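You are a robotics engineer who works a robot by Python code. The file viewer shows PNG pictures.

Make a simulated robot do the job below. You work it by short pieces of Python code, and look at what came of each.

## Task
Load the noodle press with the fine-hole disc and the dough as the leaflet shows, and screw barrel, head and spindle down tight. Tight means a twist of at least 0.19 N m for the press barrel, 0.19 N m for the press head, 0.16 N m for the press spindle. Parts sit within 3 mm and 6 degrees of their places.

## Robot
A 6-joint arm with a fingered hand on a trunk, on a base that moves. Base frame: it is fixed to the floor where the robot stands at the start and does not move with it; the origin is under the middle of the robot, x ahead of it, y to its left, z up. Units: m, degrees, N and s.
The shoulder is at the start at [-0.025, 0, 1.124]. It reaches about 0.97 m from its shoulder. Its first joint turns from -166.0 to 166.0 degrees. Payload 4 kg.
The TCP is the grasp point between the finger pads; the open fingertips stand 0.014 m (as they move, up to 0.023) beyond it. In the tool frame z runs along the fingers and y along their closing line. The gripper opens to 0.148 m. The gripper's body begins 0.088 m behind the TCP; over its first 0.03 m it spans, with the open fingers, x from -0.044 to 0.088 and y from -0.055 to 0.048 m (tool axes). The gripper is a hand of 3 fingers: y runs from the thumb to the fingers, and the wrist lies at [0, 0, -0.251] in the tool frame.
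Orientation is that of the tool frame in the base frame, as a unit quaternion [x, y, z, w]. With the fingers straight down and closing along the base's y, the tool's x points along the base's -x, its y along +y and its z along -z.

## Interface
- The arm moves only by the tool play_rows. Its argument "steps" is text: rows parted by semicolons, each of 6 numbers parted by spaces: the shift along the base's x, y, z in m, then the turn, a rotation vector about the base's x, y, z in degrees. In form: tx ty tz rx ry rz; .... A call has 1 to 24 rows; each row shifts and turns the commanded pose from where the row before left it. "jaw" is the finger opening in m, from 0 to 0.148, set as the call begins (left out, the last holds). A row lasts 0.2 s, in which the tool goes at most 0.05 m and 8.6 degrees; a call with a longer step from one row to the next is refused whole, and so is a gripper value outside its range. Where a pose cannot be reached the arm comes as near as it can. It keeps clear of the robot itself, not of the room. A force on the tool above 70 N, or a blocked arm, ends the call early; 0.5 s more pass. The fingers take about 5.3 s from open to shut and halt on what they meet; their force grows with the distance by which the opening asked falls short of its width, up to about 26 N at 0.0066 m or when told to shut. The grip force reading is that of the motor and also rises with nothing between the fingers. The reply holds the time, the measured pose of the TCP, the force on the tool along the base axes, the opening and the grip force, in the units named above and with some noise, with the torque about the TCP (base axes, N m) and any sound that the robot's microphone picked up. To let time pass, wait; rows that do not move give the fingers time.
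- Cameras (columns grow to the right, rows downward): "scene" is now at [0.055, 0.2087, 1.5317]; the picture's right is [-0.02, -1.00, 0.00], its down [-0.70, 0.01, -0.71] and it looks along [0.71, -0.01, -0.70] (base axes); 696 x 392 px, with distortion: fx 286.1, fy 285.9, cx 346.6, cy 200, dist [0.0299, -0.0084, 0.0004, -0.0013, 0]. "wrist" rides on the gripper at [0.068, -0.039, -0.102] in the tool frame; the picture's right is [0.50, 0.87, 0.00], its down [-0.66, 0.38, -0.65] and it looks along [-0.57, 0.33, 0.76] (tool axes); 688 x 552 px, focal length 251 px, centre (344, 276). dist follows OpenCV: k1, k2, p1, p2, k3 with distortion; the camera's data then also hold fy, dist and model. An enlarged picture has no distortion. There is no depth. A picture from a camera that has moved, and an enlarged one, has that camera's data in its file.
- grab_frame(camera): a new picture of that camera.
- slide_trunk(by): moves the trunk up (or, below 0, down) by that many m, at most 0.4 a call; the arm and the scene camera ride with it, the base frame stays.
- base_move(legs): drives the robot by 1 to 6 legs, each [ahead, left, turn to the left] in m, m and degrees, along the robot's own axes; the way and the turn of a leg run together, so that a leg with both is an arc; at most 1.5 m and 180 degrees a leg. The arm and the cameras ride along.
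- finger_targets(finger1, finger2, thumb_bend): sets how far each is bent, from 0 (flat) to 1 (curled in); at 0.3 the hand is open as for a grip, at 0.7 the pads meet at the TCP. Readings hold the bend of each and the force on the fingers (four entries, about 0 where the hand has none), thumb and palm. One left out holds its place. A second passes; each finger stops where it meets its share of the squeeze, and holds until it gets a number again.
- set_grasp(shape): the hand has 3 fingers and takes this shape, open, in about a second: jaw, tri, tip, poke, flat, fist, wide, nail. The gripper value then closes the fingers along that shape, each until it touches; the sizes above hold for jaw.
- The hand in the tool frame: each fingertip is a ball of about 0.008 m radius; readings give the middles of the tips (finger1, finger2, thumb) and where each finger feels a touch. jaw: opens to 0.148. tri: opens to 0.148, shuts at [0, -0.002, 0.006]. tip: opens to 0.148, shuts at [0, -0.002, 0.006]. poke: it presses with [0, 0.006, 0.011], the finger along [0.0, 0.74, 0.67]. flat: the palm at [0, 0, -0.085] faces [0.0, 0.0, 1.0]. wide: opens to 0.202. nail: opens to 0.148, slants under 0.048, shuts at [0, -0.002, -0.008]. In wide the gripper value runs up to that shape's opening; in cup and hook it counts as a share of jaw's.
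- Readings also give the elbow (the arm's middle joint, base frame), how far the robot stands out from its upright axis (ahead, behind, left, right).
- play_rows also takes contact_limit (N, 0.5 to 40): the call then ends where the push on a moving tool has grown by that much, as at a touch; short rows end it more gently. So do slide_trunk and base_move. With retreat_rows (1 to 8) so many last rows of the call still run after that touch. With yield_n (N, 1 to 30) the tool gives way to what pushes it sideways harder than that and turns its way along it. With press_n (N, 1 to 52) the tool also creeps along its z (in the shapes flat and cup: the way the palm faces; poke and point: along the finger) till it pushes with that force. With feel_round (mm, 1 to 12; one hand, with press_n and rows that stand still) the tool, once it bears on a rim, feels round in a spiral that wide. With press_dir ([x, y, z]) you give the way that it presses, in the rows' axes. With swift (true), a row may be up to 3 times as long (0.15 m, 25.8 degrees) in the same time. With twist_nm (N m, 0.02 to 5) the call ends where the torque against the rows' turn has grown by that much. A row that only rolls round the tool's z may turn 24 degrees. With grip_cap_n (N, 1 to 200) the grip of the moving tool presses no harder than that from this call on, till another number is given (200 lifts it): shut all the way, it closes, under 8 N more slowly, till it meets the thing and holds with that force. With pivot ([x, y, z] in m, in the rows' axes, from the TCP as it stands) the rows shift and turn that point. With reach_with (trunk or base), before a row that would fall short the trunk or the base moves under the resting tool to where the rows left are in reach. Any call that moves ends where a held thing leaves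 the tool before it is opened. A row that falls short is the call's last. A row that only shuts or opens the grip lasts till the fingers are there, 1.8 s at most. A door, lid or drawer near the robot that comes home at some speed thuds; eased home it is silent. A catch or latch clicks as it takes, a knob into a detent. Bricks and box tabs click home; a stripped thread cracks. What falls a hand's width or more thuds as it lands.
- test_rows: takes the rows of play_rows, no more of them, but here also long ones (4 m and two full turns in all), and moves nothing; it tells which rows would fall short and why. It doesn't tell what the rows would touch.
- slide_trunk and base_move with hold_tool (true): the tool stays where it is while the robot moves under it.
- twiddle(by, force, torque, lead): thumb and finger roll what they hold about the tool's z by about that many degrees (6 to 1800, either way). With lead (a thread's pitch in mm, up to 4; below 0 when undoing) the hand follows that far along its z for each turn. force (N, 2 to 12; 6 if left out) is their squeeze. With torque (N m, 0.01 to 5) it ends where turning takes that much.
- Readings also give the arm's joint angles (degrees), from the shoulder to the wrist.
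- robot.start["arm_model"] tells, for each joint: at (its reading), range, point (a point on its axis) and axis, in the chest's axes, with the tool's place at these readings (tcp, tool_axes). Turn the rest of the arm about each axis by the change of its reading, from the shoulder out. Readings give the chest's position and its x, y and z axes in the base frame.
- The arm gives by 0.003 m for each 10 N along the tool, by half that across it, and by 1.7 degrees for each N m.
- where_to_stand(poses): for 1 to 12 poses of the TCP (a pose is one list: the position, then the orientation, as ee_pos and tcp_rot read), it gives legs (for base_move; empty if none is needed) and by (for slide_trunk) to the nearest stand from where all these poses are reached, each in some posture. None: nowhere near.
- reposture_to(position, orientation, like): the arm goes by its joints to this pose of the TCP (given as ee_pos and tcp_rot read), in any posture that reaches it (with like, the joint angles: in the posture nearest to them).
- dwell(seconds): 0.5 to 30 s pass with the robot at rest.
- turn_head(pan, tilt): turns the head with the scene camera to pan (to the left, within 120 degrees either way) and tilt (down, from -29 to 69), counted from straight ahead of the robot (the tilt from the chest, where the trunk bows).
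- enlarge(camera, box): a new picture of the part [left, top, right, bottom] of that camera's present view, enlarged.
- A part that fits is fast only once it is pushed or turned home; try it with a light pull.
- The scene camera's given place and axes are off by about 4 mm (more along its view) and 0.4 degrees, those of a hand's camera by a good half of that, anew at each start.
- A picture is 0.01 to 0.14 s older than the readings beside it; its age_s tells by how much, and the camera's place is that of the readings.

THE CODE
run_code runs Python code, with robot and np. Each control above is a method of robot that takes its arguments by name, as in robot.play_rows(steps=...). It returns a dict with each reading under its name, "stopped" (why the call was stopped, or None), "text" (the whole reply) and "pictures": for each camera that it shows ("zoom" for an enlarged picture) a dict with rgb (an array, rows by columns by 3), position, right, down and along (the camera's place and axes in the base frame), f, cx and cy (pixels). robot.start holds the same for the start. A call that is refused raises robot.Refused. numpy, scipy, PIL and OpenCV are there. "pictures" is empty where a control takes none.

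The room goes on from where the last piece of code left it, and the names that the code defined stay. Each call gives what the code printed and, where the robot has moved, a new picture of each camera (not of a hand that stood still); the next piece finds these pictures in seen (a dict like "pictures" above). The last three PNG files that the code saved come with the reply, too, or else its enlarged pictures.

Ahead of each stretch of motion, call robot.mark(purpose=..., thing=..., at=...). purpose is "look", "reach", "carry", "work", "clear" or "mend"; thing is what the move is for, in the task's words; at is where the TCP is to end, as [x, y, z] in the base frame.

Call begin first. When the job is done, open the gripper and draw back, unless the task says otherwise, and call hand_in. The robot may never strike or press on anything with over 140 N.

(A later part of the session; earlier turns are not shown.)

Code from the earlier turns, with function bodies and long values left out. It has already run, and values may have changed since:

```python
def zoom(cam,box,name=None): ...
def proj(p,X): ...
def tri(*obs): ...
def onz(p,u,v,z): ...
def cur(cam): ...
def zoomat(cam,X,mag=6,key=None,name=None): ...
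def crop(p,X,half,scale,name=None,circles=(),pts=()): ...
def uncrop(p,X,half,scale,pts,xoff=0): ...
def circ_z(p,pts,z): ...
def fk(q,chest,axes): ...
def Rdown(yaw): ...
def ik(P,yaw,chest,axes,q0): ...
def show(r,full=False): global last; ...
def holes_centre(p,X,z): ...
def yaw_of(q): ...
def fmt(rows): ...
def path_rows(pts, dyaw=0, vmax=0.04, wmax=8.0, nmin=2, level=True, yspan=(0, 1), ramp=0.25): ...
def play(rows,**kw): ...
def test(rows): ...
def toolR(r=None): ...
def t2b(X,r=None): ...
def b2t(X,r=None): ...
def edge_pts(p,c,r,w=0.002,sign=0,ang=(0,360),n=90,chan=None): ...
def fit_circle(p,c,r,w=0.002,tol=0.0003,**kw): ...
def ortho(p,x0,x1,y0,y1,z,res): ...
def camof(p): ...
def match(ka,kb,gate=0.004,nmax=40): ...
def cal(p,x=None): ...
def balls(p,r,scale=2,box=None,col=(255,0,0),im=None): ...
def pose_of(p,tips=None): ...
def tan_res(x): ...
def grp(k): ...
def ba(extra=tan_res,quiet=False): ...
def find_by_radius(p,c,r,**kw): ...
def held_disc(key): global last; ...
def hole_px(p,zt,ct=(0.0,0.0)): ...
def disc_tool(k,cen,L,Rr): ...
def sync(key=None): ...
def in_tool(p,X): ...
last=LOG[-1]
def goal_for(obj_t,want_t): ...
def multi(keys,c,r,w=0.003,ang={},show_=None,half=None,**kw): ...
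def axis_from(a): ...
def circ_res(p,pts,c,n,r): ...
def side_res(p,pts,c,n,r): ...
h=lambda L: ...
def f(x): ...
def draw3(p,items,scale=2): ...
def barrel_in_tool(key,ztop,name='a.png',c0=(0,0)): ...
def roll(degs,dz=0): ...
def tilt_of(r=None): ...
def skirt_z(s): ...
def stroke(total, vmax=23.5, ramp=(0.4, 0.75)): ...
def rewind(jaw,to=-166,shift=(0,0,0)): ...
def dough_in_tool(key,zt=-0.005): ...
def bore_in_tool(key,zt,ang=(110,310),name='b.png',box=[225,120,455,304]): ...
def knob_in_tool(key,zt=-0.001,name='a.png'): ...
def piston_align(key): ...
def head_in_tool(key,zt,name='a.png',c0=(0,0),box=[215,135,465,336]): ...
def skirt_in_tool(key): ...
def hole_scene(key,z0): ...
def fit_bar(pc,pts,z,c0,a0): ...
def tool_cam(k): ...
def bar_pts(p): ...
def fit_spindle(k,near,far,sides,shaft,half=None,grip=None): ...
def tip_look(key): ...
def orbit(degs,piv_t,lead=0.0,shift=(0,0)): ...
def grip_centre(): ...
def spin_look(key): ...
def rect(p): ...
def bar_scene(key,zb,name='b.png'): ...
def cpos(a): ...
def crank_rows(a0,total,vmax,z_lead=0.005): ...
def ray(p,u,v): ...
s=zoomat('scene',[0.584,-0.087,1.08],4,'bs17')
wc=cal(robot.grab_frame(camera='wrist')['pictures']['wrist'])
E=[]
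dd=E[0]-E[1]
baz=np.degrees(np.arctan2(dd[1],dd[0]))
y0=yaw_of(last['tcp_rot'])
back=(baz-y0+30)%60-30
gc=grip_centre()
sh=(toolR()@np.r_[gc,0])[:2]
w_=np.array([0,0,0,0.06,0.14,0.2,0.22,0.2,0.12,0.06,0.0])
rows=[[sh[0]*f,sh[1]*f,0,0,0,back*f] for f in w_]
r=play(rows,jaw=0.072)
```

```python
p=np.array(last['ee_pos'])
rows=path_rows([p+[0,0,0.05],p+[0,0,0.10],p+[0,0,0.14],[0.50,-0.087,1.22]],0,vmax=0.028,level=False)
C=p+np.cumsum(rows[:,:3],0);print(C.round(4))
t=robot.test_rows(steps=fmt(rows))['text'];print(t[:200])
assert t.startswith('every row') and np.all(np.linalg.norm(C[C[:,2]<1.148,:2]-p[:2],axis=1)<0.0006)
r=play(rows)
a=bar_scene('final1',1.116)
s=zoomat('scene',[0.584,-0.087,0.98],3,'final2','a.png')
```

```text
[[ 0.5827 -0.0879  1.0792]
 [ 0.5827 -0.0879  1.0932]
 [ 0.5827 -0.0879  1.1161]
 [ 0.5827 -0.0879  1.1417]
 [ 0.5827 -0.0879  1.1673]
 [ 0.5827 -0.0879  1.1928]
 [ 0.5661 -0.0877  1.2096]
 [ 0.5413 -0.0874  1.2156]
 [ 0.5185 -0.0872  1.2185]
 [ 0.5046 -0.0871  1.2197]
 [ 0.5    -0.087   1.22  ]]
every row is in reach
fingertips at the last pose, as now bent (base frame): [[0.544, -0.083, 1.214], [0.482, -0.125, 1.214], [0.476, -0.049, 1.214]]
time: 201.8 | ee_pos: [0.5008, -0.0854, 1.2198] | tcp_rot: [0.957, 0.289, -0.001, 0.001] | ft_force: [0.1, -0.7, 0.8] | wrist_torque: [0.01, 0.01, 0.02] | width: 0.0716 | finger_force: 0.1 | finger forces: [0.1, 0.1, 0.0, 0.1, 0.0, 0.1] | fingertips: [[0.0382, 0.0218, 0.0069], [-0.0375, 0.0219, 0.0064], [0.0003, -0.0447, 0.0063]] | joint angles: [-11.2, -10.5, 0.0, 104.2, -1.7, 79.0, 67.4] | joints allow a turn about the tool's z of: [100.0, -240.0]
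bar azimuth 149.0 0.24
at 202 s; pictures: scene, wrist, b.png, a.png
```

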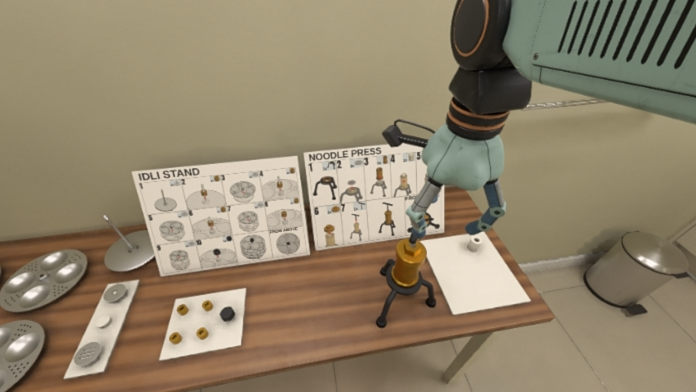

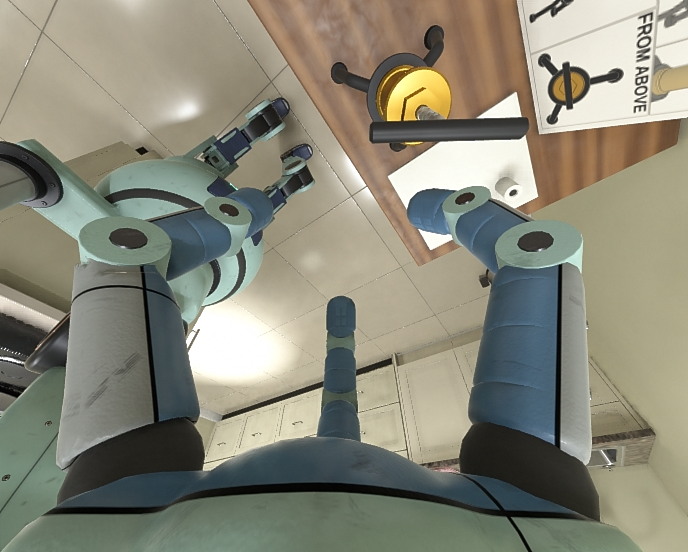

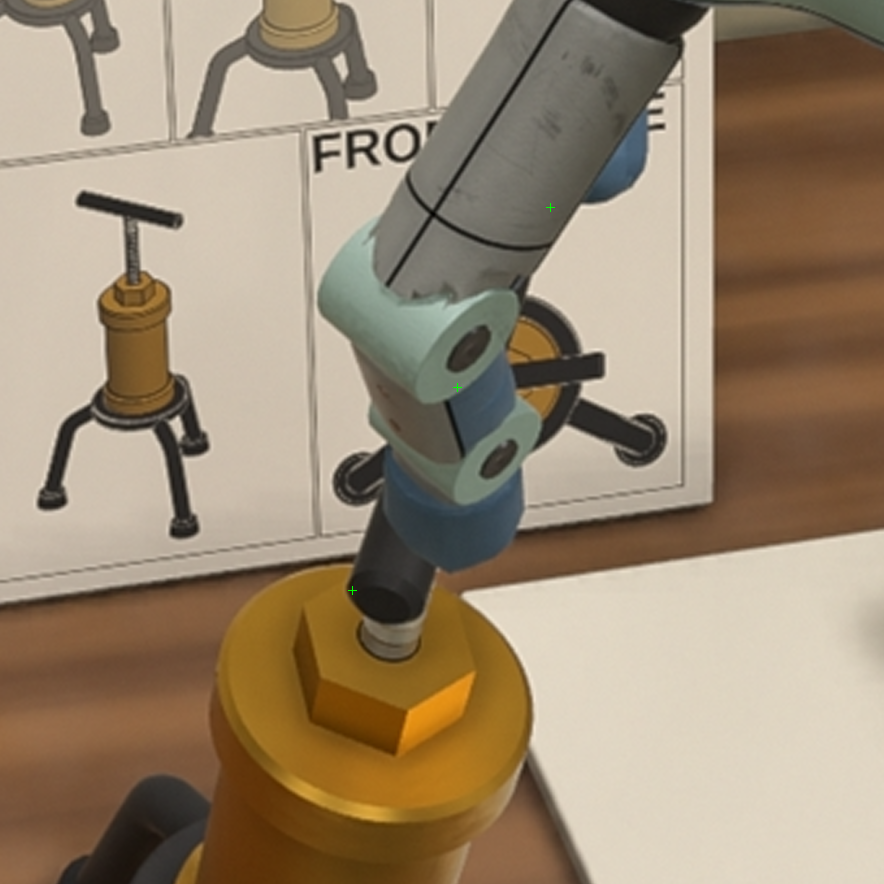

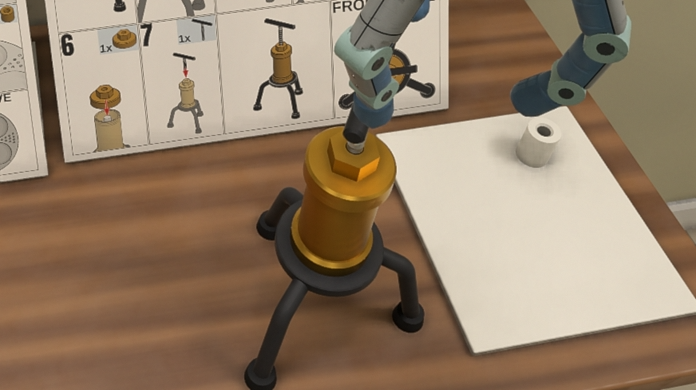

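```python
wc=cal(robot.grab_frame(camera='wrist')['pictures']['wrist'])
for zb in (1.114,1.116,1.118):
    E=[]
    for u,v in ((371.5,132.5),(527,127.5)):
        o,d=ray(wc,u,v);E.append(o+d*(zb-o[2])/d[2])
    E=np.array(E);dd=E[0]-E[1];print(zb,E.mean(0).round(4),np.linalg.norm(dd).round(4),np.degrees(np.arctan2(dd[1],dd[0])).round(1))
z=zoom('wrist',[310,10,550,202],'a.png')
z=zoom('scene',[0,190,350,388],'b.png')
```

```text
1.114 [ 0.5848 -0.0879  1.114 ] 0.1102 155.5
1.116 [ 0.5843 -0.0873  1.116 ] 0.1091 155.5
1.118 [ 0.5839 -0.0866  1.118 ] 0.1081 155.5
at 202 s; pictures: a.png, b.png
```

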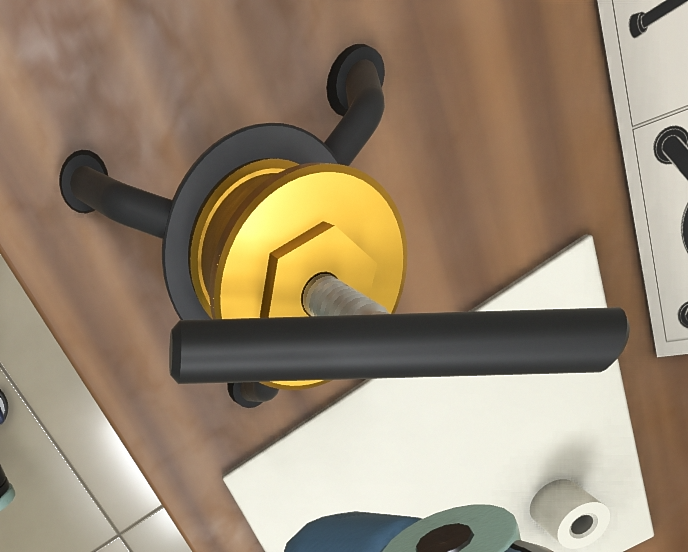

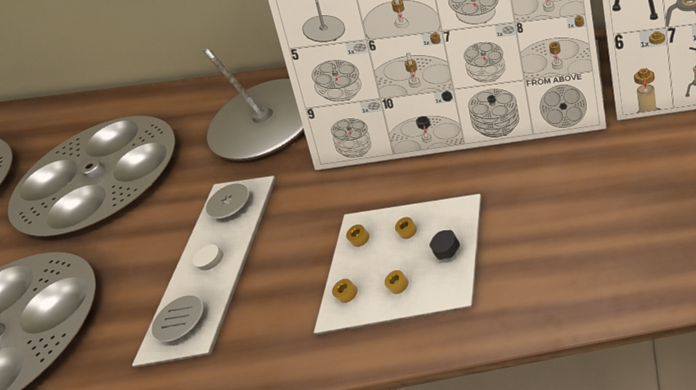

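Request:
hand_in()

```text
Handed in.
```

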